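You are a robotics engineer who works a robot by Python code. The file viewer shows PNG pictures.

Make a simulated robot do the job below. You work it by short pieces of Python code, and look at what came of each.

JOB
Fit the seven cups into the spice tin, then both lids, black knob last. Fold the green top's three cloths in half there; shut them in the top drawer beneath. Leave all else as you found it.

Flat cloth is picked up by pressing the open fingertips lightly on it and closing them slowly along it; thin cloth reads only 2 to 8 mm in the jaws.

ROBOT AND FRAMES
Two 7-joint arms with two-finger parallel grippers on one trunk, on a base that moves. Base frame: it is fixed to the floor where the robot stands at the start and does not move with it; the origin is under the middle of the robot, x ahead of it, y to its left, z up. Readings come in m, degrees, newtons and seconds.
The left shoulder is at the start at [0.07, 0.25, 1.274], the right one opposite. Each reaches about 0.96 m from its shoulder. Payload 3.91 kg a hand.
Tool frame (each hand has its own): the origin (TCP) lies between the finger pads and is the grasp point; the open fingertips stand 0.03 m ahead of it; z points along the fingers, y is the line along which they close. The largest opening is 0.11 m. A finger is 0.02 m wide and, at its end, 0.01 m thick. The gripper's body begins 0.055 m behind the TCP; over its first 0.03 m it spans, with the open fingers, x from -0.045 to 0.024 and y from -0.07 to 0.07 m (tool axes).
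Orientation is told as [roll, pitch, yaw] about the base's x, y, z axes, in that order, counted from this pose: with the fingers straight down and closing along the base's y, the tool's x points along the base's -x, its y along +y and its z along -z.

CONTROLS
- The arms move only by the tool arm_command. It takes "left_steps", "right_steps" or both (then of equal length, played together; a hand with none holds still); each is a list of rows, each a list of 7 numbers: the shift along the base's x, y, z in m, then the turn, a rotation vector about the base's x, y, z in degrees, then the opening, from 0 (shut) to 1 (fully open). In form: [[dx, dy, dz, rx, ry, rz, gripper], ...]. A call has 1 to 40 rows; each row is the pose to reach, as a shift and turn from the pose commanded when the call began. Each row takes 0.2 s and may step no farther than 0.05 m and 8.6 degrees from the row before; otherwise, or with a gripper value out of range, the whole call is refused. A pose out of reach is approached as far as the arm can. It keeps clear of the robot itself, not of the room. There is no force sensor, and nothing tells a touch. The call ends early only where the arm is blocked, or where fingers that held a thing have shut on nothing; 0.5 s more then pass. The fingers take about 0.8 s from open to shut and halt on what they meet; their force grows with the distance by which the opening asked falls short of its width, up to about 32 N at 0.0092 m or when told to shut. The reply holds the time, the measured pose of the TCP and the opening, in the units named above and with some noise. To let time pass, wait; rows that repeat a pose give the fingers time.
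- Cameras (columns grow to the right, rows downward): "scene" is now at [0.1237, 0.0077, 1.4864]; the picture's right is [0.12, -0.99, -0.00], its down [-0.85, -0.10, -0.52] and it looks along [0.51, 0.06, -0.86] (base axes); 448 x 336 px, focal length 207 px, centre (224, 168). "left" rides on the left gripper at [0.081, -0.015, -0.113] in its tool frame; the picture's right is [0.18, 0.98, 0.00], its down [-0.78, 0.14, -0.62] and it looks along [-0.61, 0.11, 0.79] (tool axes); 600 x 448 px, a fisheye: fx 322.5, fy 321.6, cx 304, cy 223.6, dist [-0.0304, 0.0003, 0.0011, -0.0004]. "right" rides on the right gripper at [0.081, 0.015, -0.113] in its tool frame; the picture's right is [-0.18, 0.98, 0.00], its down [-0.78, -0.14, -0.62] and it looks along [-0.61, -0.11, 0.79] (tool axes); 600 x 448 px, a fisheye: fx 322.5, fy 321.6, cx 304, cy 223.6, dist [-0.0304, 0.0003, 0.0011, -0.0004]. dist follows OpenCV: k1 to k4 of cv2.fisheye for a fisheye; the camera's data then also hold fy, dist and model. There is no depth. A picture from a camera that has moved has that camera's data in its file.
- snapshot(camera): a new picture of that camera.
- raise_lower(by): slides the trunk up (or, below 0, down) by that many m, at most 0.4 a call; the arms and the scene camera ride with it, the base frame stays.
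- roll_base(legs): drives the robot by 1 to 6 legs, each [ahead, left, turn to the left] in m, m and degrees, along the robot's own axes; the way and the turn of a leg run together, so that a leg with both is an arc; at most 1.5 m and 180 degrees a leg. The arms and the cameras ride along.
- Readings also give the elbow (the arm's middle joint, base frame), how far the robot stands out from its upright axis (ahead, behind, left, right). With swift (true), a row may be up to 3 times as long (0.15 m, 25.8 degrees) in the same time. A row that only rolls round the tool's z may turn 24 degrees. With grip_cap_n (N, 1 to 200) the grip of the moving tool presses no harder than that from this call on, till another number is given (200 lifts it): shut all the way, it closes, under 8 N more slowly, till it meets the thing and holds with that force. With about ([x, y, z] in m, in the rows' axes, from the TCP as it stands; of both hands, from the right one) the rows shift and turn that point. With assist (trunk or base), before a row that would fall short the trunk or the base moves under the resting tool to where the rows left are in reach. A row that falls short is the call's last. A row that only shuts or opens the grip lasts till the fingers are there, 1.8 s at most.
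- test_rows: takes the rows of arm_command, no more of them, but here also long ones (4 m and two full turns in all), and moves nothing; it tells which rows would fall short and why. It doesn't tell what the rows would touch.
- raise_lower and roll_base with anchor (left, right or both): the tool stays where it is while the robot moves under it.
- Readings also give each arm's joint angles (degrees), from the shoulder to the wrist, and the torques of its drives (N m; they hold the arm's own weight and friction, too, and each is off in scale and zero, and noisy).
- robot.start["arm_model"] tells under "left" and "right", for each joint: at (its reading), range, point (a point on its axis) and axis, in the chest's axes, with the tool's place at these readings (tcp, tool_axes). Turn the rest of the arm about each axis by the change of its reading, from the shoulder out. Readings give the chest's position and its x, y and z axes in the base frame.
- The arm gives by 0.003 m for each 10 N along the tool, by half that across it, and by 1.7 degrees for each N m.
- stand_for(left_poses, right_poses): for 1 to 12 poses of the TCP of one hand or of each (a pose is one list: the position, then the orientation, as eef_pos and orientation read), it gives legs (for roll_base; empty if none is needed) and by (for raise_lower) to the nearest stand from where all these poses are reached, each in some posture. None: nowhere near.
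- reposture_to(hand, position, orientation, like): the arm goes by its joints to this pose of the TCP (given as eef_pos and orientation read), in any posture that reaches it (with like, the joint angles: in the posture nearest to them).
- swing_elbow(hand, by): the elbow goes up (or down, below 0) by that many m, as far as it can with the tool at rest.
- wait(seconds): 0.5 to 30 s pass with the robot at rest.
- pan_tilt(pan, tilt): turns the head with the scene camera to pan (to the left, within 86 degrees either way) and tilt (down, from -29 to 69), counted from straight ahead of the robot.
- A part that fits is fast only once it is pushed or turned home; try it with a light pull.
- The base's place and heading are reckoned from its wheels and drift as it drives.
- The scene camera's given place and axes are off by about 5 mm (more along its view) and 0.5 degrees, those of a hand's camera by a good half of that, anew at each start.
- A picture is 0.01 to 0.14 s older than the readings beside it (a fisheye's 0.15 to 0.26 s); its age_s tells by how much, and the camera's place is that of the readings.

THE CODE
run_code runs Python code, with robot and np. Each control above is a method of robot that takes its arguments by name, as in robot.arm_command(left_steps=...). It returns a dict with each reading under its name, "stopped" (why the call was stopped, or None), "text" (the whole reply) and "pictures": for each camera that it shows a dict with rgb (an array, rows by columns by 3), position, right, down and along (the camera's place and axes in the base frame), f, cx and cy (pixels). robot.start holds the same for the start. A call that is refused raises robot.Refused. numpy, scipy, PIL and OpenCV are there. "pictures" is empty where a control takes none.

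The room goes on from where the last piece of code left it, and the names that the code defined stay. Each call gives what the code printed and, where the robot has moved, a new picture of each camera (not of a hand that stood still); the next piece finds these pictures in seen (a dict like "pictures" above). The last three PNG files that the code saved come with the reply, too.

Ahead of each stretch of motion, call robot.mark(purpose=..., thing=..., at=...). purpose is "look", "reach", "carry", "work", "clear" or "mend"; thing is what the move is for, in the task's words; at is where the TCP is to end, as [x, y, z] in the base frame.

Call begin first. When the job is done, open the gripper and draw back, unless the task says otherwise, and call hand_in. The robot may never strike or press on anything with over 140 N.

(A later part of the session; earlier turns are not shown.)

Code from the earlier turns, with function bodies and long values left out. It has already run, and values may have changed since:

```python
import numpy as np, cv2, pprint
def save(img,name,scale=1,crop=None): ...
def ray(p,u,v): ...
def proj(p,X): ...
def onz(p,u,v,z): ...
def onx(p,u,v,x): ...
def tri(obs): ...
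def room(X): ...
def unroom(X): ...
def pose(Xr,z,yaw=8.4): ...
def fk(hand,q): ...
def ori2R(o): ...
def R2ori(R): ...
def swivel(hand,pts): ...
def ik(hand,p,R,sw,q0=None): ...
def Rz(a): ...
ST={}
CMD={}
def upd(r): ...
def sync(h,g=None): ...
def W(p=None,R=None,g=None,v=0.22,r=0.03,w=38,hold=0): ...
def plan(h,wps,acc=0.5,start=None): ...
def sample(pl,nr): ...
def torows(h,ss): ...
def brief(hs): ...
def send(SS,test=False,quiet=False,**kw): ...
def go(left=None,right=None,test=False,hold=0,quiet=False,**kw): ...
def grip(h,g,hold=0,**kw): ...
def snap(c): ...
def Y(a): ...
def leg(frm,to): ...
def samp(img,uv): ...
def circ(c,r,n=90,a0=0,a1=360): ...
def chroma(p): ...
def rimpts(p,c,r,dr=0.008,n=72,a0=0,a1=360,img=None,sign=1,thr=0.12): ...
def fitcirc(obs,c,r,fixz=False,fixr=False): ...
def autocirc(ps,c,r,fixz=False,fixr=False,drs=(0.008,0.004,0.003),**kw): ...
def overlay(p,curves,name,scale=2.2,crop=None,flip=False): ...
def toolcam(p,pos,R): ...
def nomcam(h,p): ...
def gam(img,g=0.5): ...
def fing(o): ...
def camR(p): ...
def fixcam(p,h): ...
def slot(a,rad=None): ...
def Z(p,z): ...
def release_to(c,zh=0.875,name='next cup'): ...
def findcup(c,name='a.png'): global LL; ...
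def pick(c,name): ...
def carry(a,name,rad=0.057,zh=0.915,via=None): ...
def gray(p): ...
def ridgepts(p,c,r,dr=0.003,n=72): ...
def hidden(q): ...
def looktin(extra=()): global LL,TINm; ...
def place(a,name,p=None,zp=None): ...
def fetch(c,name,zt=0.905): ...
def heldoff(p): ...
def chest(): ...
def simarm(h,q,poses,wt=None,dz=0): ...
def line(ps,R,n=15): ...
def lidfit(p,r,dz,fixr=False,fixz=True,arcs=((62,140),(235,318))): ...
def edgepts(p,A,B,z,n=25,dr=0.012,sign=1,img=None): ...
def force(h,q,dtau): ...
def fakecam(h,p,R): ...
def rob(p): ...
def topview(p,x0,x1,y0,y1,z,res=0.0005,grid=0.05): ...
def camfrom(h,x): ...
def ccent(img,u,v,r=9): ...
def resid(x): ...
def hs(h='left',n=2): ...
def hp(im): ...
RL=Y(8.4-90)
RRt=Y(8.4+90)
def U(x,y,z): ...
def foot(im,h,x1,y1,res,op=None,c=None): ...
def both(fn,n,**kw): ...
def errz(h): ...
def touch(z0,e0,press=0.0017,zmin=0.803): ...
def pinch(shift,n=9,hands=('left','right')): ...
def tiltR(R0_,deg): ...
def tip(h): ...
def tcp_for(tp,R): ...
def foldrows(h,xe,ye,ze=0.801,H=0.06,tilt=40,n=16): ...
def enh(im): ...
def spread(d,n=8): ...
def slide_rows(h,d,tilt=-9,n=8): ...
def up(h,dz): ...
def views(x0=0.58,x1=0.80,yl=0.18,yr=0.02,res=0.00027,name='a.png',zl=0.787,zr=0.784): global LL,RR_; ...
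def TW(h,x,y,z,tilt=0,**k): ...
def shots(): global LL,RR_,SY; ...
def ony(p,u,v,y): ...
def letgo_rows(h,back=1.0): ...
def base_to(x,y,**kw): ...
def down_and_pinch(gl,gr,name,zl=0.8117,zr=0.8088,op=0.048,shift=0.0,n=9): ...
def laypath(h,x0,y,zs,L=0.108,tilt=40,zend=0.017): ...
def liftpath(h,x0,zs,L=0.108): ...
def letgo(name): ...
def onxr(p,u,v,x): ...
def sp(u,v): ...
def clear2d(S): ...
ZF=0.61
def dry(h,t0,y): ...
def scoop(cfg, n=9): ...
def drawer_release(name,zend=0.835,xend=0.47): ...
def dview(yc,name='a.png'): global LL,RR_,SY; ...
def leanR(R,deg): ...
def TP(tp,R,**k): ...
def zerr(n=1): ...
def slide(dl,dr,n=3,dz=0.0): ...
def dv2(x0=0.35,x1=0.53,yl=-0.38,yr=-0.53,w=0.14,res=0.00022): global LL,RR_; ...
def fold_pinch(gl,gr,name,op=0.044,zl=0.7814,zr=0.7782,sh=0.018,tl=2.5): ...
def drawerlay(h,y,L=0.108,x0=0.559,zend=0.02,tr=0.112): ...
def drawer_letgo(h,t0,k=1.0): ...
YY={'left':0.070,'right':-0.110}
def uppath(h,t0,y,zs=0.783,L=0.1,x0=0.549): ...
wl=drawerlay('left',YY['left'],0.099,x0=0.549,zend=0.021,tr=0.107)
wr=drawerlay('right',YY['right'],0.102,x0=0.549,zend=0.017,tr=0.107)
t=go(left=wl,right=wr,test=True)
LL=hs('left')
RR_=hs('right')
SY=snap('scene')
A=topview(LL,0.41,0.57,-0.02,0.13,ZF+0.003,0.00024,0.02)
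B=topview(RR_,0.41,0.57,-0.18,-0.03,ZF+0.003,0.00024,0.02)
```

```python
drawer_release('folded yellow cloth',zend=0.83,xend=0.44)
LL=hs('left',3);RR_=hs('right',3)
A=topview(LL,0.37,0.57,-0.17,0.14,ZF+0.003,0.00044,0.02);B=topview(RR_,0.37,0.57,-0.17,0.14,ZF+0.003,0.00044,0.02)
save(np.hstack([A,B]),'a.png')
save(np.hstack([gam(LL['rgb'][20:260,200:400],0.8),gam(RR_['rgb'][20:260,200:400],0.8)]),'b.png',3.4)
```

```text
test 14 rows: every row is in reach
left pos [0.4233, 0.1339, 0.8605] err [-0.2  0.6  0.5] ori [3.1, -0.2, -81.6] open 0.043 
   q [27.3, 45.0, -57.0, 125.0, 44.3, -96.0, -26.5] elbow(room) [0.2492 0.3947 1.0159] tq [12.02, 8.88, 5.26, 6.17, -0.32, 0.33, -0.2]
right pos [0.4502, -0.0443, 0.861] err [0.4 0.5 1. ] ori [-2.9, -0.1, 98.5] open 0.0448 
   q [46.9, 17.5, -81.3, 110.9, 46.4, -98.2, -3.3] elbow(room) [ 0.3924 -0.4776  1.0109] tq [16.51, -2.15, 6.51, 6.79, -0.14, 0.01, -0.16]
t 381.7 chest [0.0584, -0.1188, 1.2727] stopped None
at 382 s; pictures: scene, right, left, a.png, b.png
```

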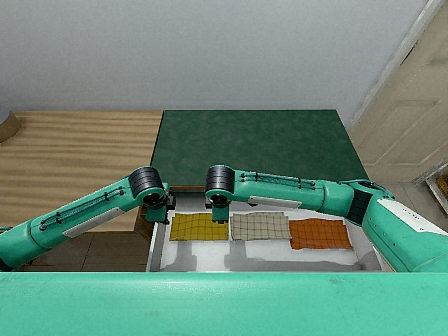

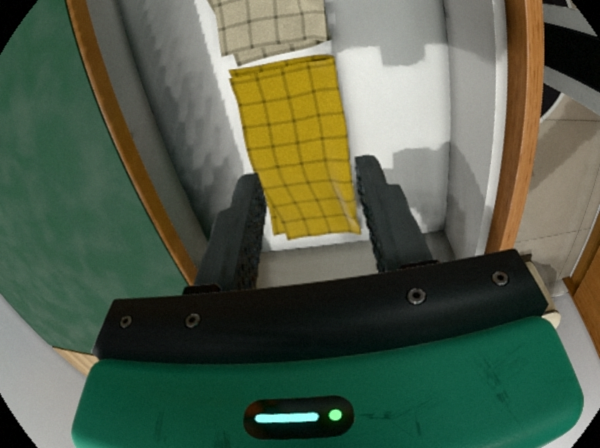

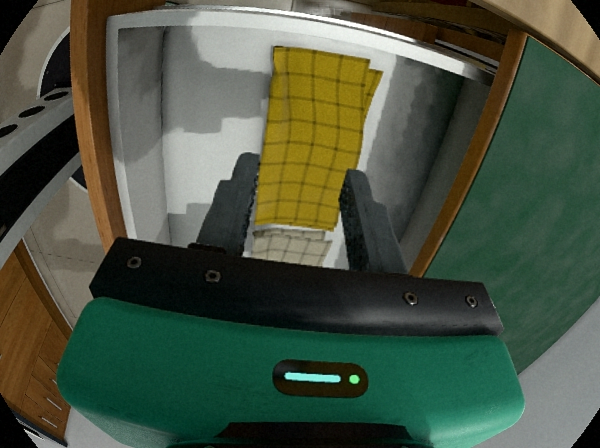

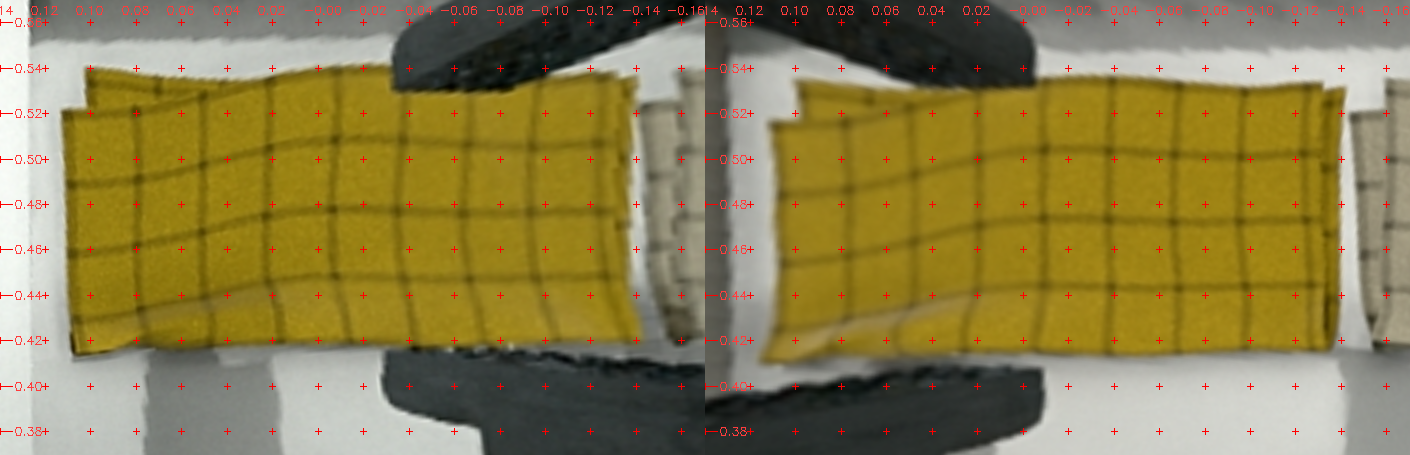

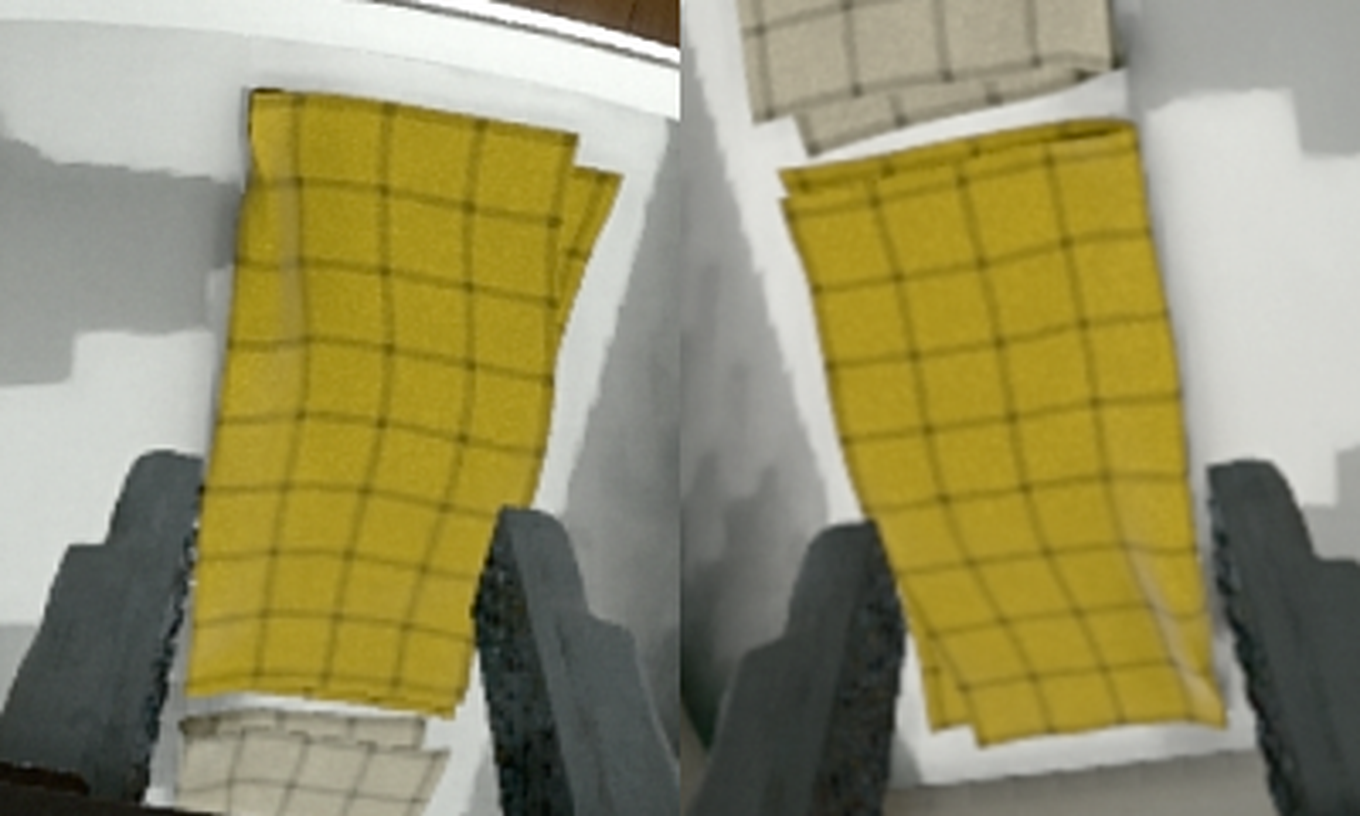

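```python
RP=tiltR(RRt,55);YP=-0.262
wr=[TP([0.35,-0.19,0.818],tiltR(RRt,36),g=0.02,v=0.22,r=0.05),TP([0.222,-0.25,0.808],RP,g=0.0,v=0.2,r=0.025),TP([0.214,YP,0.728],RP,v=0.16,r=0.012),TP([0.238,YP,0.724],RP,v=0.07)]
t=go(right=wr,test=True)
S=sample(plan('right',wr),22);print(clear2d(S))
o=simarm('right',ST['right_joint angles'],[(p,R) for p,R,g in S])
for (p,R,g),(q,e,sw,er) in list(zip(S,o))[::2]: print(room(p+0.03*R[:,2]).round(3),round(g,3),q.round(0),e.round(2),round(er,4),clear2d([(p,R,g)])['panel'])
t=go(right=wr+[TP([0.59,YP,0.724],RP,v=0.15)],test=True)
print('panel in left picture',[room(onz(LL,u,v,0.757)).round(3) for u,v in[(84,100),(90,150),(103,100)]])
save(gam(LL['rgb'],0.8),'a.png',4,(40,0,200,240))
```

```text
test 13 rows: every row is in reach
{'top': 0.1287, 'wall': 0.0343, 'panel': 0.0063, 'floor': 0.1205}
[ 0.433 -0.116  0.829] 0.042 [ 46.  18. -83. 113.  43. -98.  -2.] [ 0.39 -0.48  1.01] 0.0 0.1406
[ 0.41  -0.137  0.825] 0.036 [ 45.  22. -88. 120.  32. -98.   3.] [ 0.37 -0.51  1.01] 0.0 0.1204
[ 0.387 -0.158  0.822] 0.03 [  43.   24.  -95.  126.   19. -100.    8.] [ 0.36 -0.52  1.  ] 0.0 0.1007
[ 0.362 -0.178  0.819] 0.023 [  41.   26. -102.  130.    4. -103.   12.] [ 0.34 -0.54  0.99] 0.0 0.0816
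[ 0.333 -0.197  0.817] 0.017 [  38.   27. -110.  133.  -10. -106.   15.] [ 0.33 -0.54  0.98] 0.0 0.0611
[ 0.294 -0.216  0.813] 0.011 [  35.   28. -119.  133.  -23. -111.   18.] [ 0.3  -0.55  0.97] 0.0 0.0446
[ 0.254 -0.235  0.81 ] 0.005 [  30.   28. -126.  132.  -36. -115.   20.] [ 0.28 -0.55  0.96] 0.0021 0.0428
[ 0.223 -0.251  0.796] 0.0 [  24.   30. -128.  127.  -48. -115.   21.] [ 0.24 -0.56  0.95] 0.0024 0.0444
[ 0.217 -0.257  0.76 ] 0.0 [  23.   31. -129.  122.  -48. -112.   25.] [ 0.23 -0.57  0.94] 0.0 0.029
[ 0.217 -0.261  0.731] 0.0 [  22.   31. -128.  117.  -47. -109.   28.] [ 0.23 -0.57  0.94] 0.0 0.0275
[ 0.231 -0.262  0.725] 0.0 [  23.   31. -128.  116.  -46. -107.   29.] [ 0.24 -0.57  0.95] 0.0 0.0131
test 26 rows: every row is in reach
panel in left picture [array([0.271, 0.081, 0.757]), array([0.271, 0.036, 0.757]), array([0.289, 0.081, 0.757])]
at 382 s; pictures: scene, a.png
```

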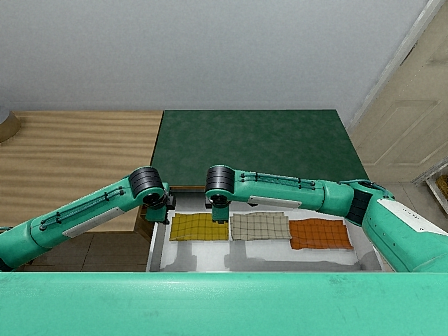

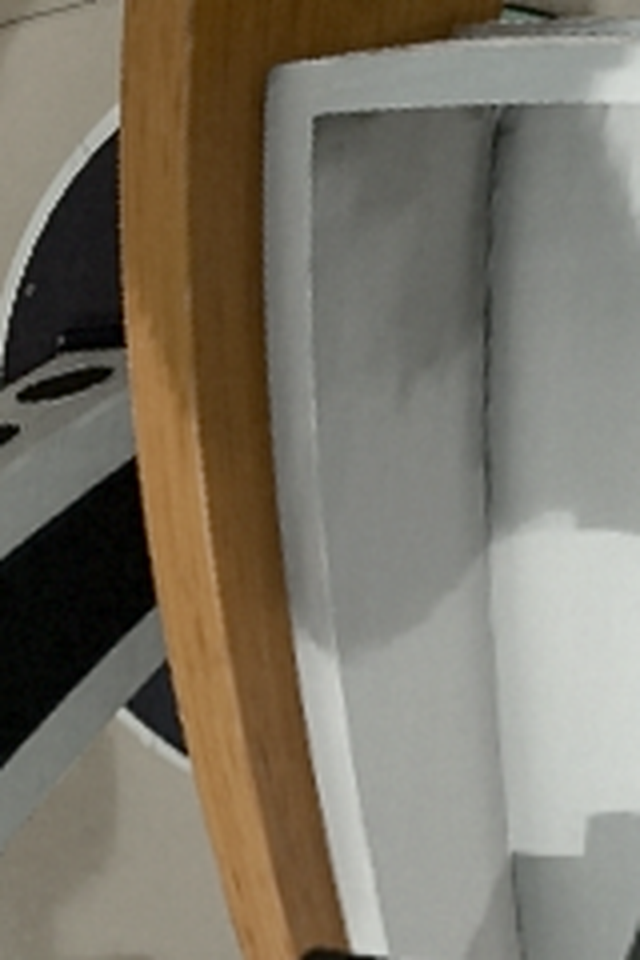

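```python
RP=tiltR(RRt,50);ZP=0.712
wr=[TP([0.35,-0.19,0.815],tiltR(RRt,32),g=0.02,v=0.22,r=0.05),TP([0.222,-0.25,0.805],RP,g=0.0,v=0.2,r=0.025),TP([0.214,YP,ZP+0.003],RP,v=0.16,r=0.012),TP([0.246,YP,ZP],RP,v=0.06)]
wp=[TP([0.555,YP,ZP],RP,v=0.14,r=0),TP([0.584,YP,ZP],RP,v=0.035)]
t=go(right=wr+wp,test=True);assert 'every row' in t['text']
robot.mark(purpose='reach',thing='top drawer front',at=wr[-1]['p'].tolist())
go(right=wr,quiet=True)
assert not ST['stopped']
e0=room(ST['right_eef_pos'])-room(CMD['right']['p']);print('at front',e0.round(4),ST['right_joint torques'])
robot.mark(purpose='work',thing='push the top drawer shut',at=wp[-1]['p'].tolist())
go(right=wp)
print((room(ST['right_eef_pos'])-room(CMD['right']['p'])).round(4),tip('right'))
LL=hs('left');RR_=hs('right')
save(np.hstack([gam(LL['rgb'],0.7),gam(RR_['rgb'],0.7)]),'a.png',1.3)
```

```text
test 29 rows: every row is in reach
at front [0.0004 0.0011 0.0005] [2.27, 5.09, -0.07, 9.57, -0.63, -0.22, -0.14]
right pos [0.5929, -0.1762, 0.7319] err [-0.4  1.   0.6] ori [-50.0, 0.2, 98.4] open 0.0 
   q [37.2, 34.6, -91.3, 99.1, -15.0, -65.9, 7.4] elbow(room) [ 0.3137 -0.5861  1.0009] tq [13.89, 3.14, 5.74, 7.21, -0.74, -0.16, -0.13]
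t 389.3 chest [0.0584, -0.1194, 1.2728] stopped None
[-0.0002  0.0011  0.0006] [ 0.584 -0.262  0.712]
at 389 s; pictures: scene, right, a.png
```

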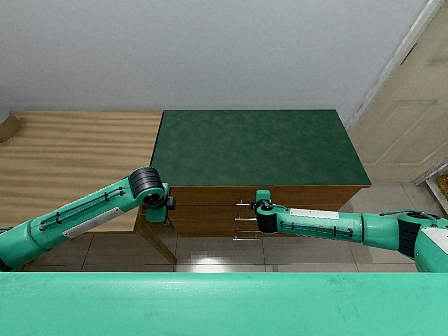

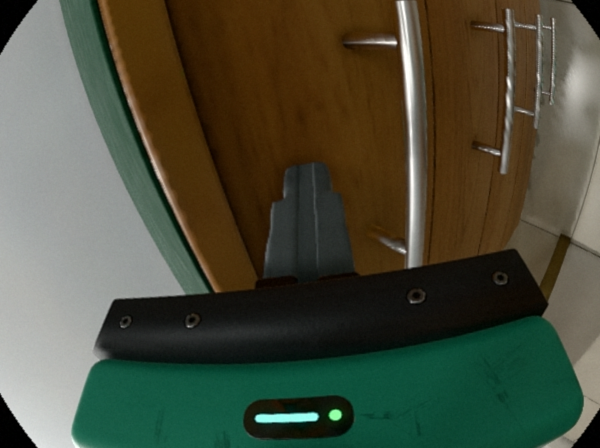

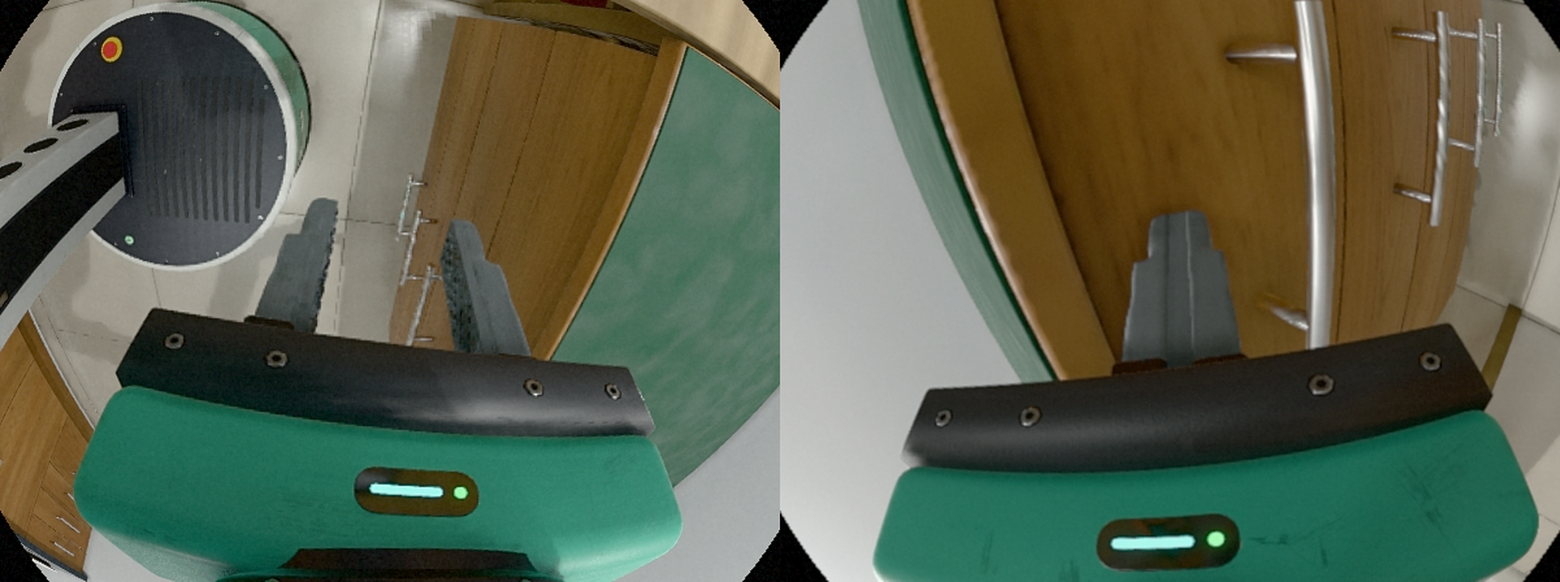

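```python
RR_=hs('right',4);LL=hs('left',4)
print('bar',[room(onz(RR_,u,v,0.670)).round(4) for u,v in[(409,42),(417,150),(415,245)]],'post base',room(onz(RR_,344,42,0.670)).round(4))
save(gam(RR_['rgb'],0.6),'a.png',4,(320,0,580,280))
save(gam(LL['rgb'],0.6),'b.png',4.5,(290,0,540,280))
```

```text
bar [array([ 0.5513, -0.3225,  0.67  ]), array([ 0.5501, -0.2696,  0.67  ]), array([ 0.5495, -0.2076,  0.67  ])] post base [ 0.59   -0.3218  0.67  ]
at 389 s; pictures: a.png, b.png
```

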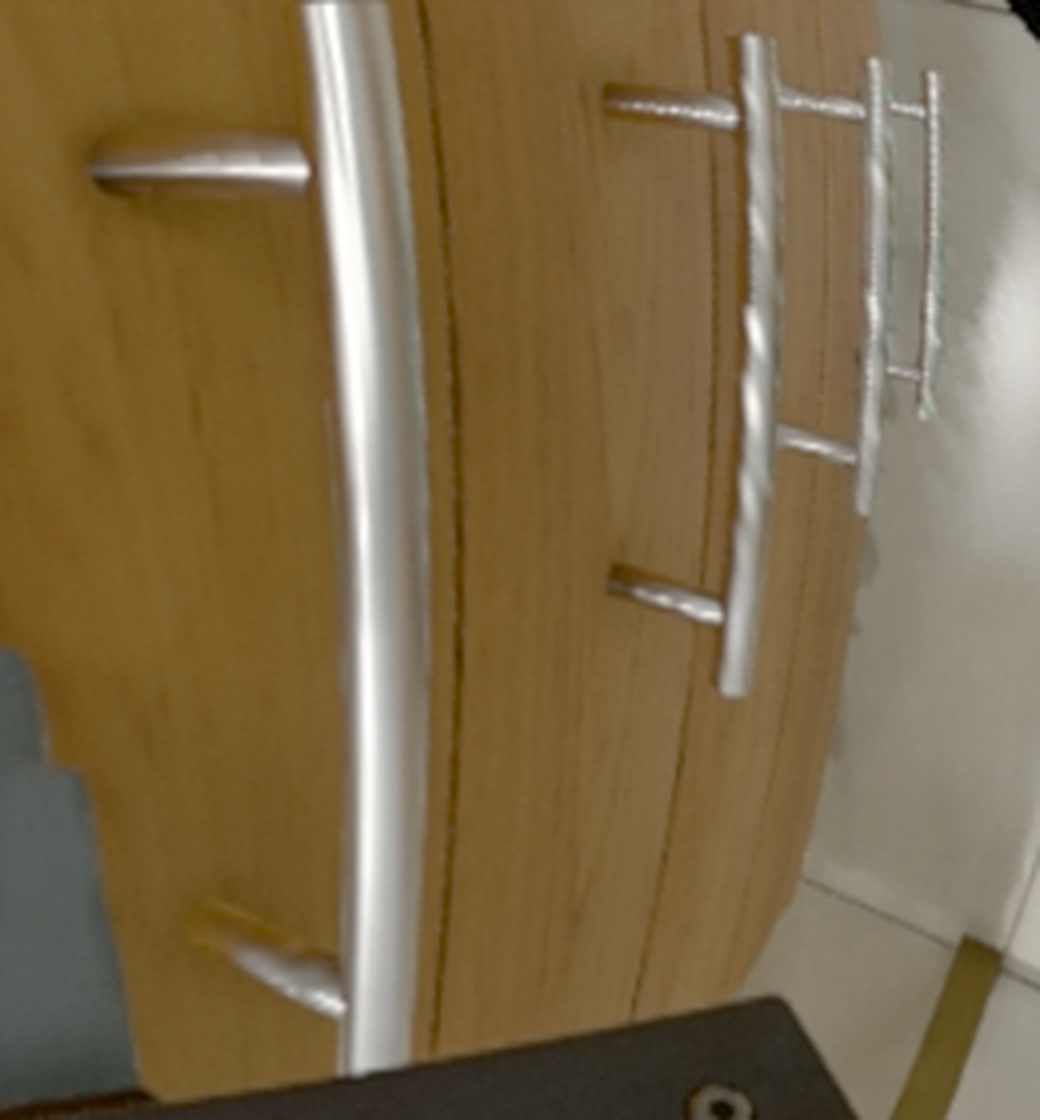

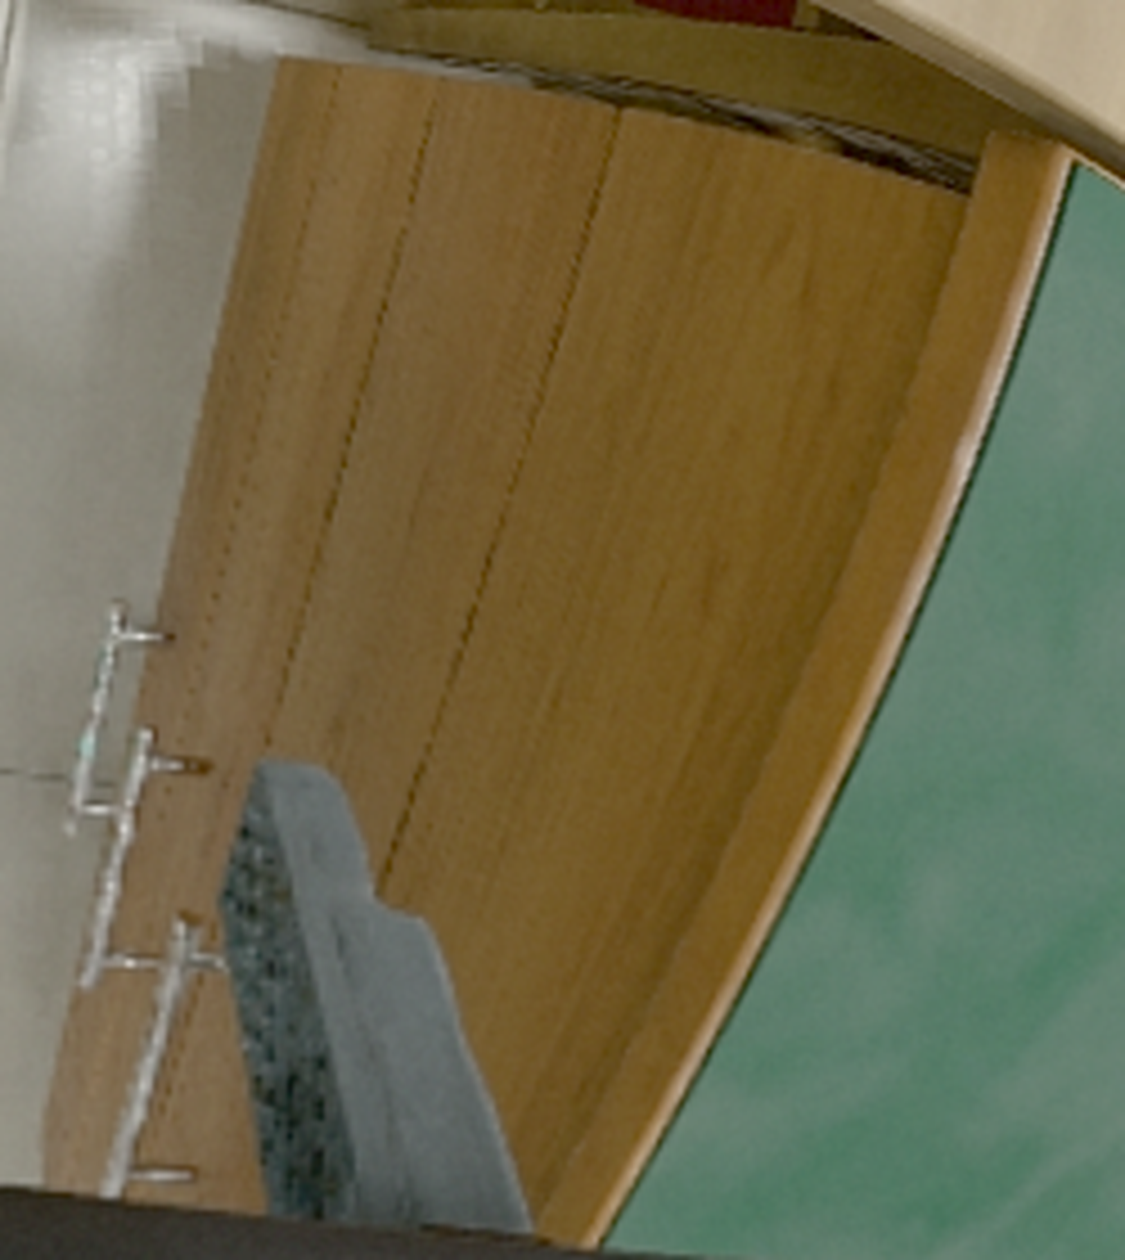

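```python
robot.mark(purpose='work',thing='press the top drawer home',at=(CMD['right']['p']+U(0.005,0,0)).tolist())
c=dict(CMD['right']);send({'right':[(c['p']+U(d,0,0),c['R'],0.0) for d in(0.0025,0.005)]})
print((room(ST['right_eef_pos'])-room(CMD['right']['p'])).round(4),room(ST['right_eef_pos']))
RR_=hs('right',3)
save(gam(RR_['rgb'],0.6),'a.png',4,(240,0,500,280))
```

```text
right pos [0.5962, -0.1753, 0.732] err [-2.   1.2  0.7] ori [-50.0, 0.2, 98.4] open 0.0 
   q [37.4, 34.3, -91.1, 98.6, -14.7, -65.5, 7.2] elbow(room) [ 0.315  -0.5853  1.0012] tq [16.44, 3.45, 6.89, 6.16, -0.76, 0.05, -0.26]
t 390.0 chest [0.0573, -0.1197, 1.2727] stopped None
[-0.0018  0.0015  0.0007] [ 0.5642 -0.2605  0.732 ]
at 390 s; pictures: scene, right, a.png
```

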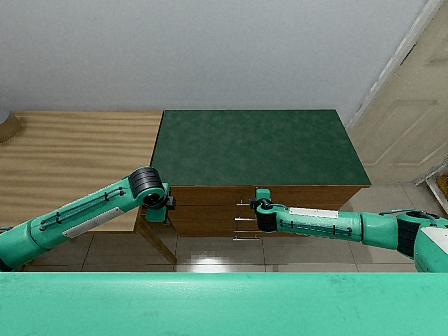

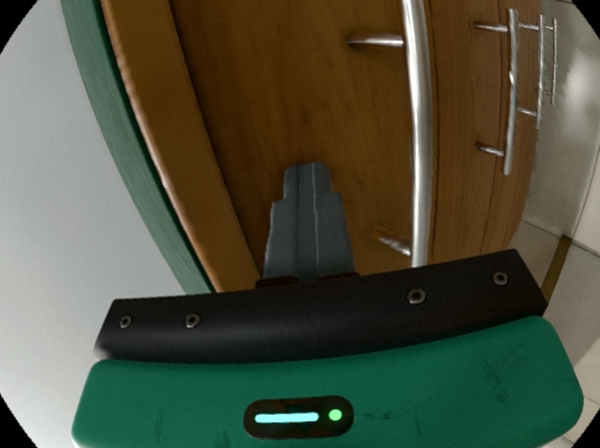

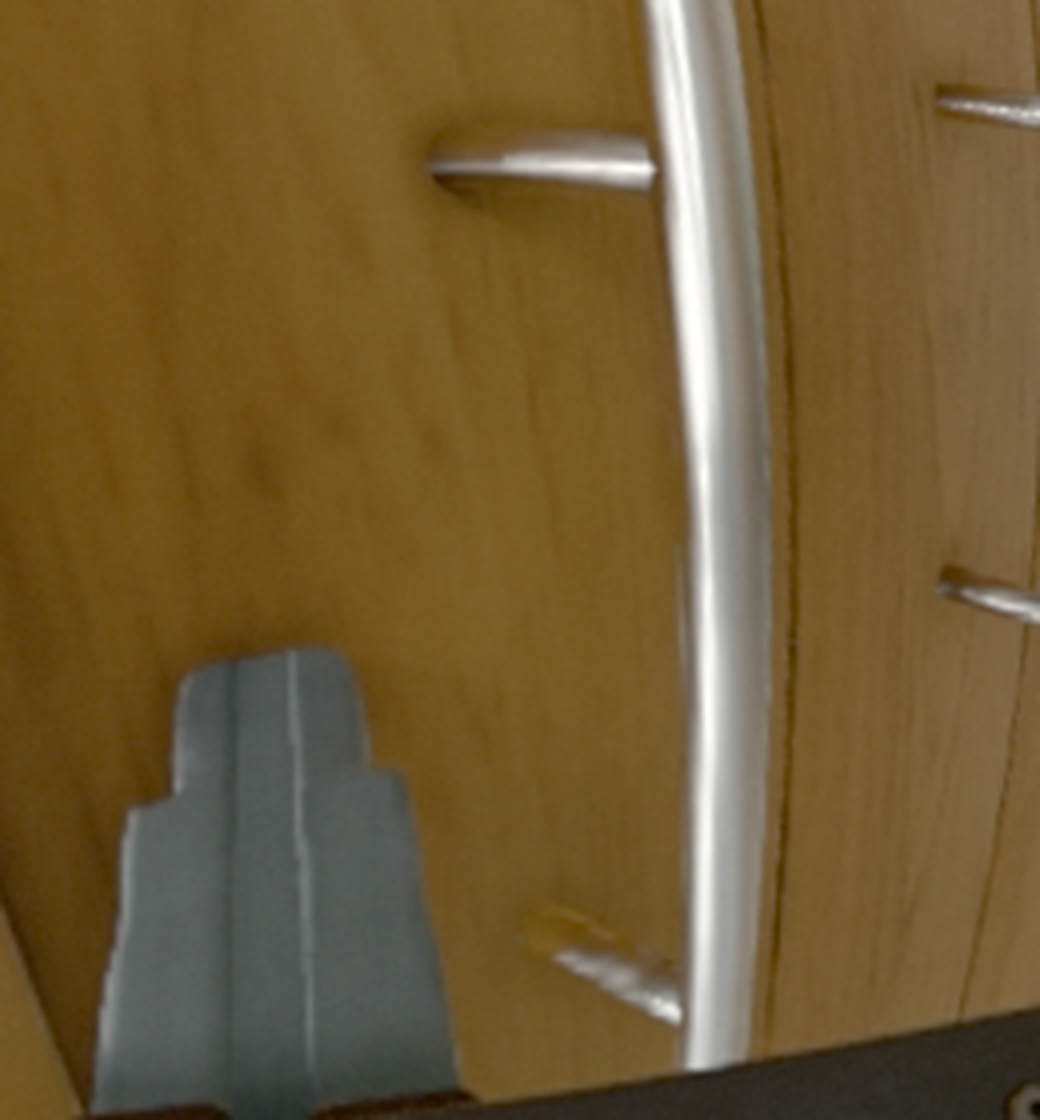

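```python
t0=tip('right');tl=tip('left')
wr=[TP(t0+[-0.05,0,0.025],RP,g=0.012,v=0.14,r=0.02),TP([0.39,-0.33,0.81],tiltR(RRt,30),g=0.09,v=0.22)]
wl=[TP([0.385,0.06,0.84],tiltR(RL,18),g=0.09,v=0.1)]
print(clear2d(sample(plan('right',wr),20)[2:])['top'])
t=go(left=wl,right=wr,test=True);assert 'every row' in t['text']
robot.mark(purpose='clear',thing='top drawer',at=wr[-1]['p'].tolist())
go(left=wl,right=wr)
robot.mark(purpose='look',thing='spice tin and chest of drawers',at=wr[-1]['p'].tolist())
upd(robot.pan_tilt(pan=25,tilt=48))
ps=[snap('scene') for _ in range(5)];SY=dict(ps[-1]);SY['rgb']=np.mean([p['rgb'].astype(float) for p in ps],0).round().astype(np.uint8)
save(gam(SY['rgb'],0.8),'a.png',3)
RR_=hs('right',3);save(gam(RR_['rgb'],0.7),'b.png',2)
```

```text
0.0232
test 8 rows: every row is in reach
left pos [0.3626, 0.115, 0.8681] err [-0.3  0.8 -0.4] ori [18.0, -0.2, -81.7] open 0.09 
   q [18.7, 48.8, -63.4, 138.4, 20.3, -92.5, -17.5] elbow(room) [0.2016 0.4129 1.0141] tq [7.78, 10.04, 4.38, 6.99, -0.53, 0.36, -0.17]
right pos [0.4197, -0.2709, 0.8365] err [0.5 0.8 0.5] ori [-30.0, 0.0, 98.2] open 0.0898 
   q [35.0, 54.8, -93.0, 136.4, 2.4, -81.7, 1.7] elbow(room) [ 0.2486 -0.6918  1.0714] tq [9.36, 7.7, 4.22, 8.5, -0.47, -0.06, -0.19]
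t 392.6 chest [0.0574, -0.12, 1.273] stopped None
at 394 s; pictures: scene, right, left, a.png, b.png
```

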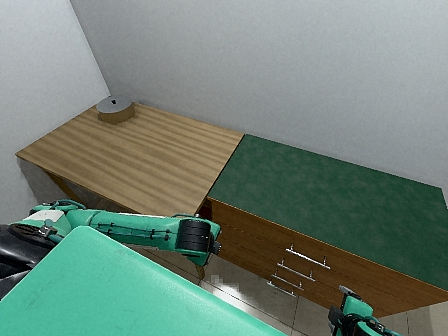

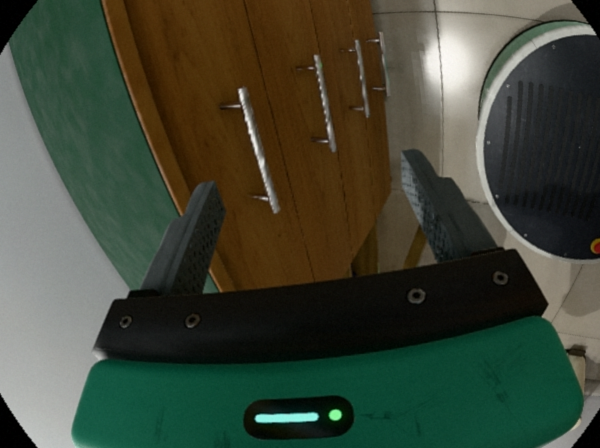

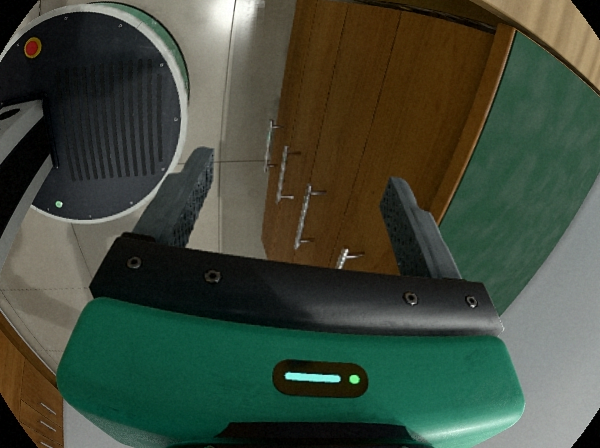

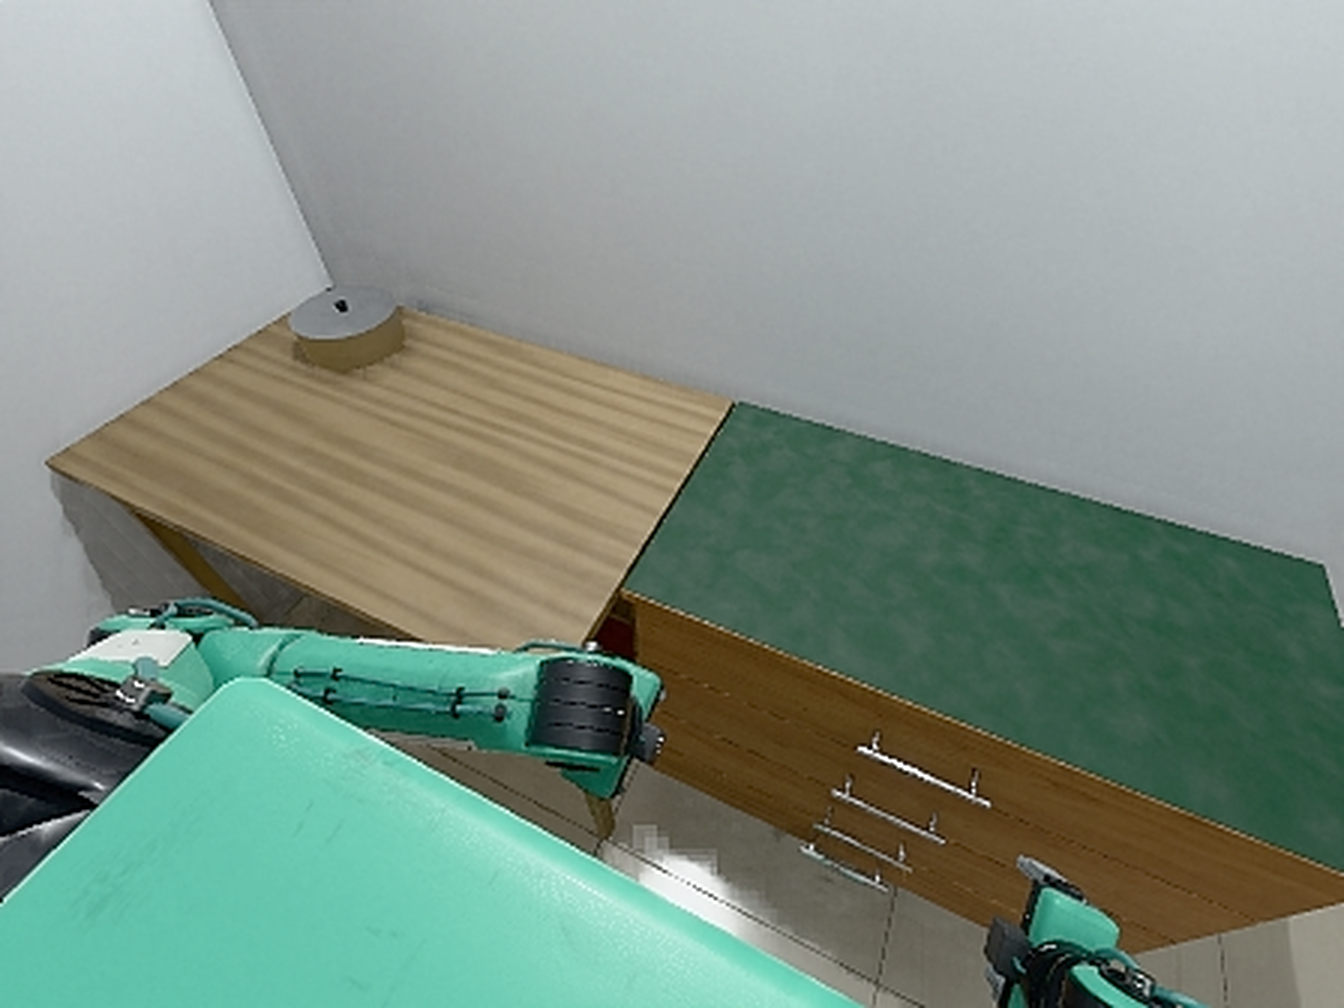

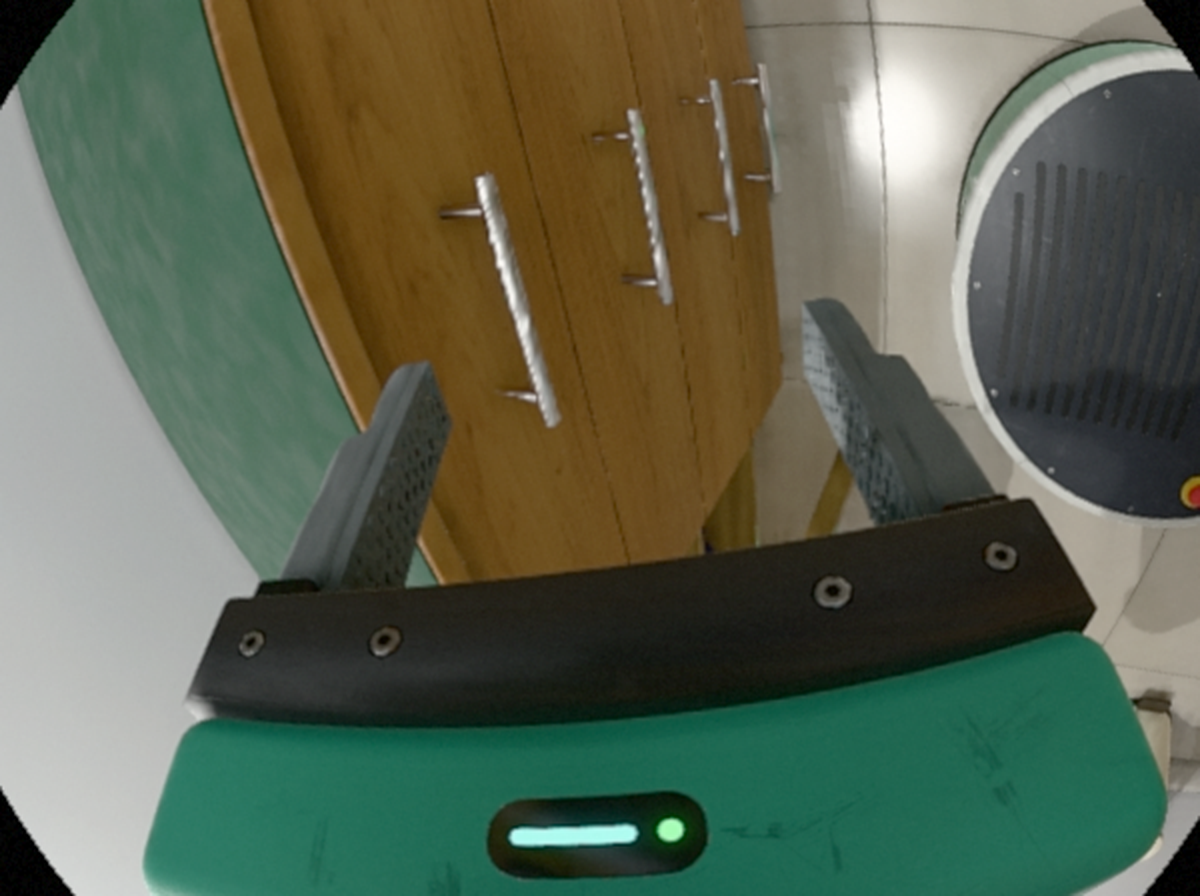

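Request:
hand_in()

```text
Handed in.
```

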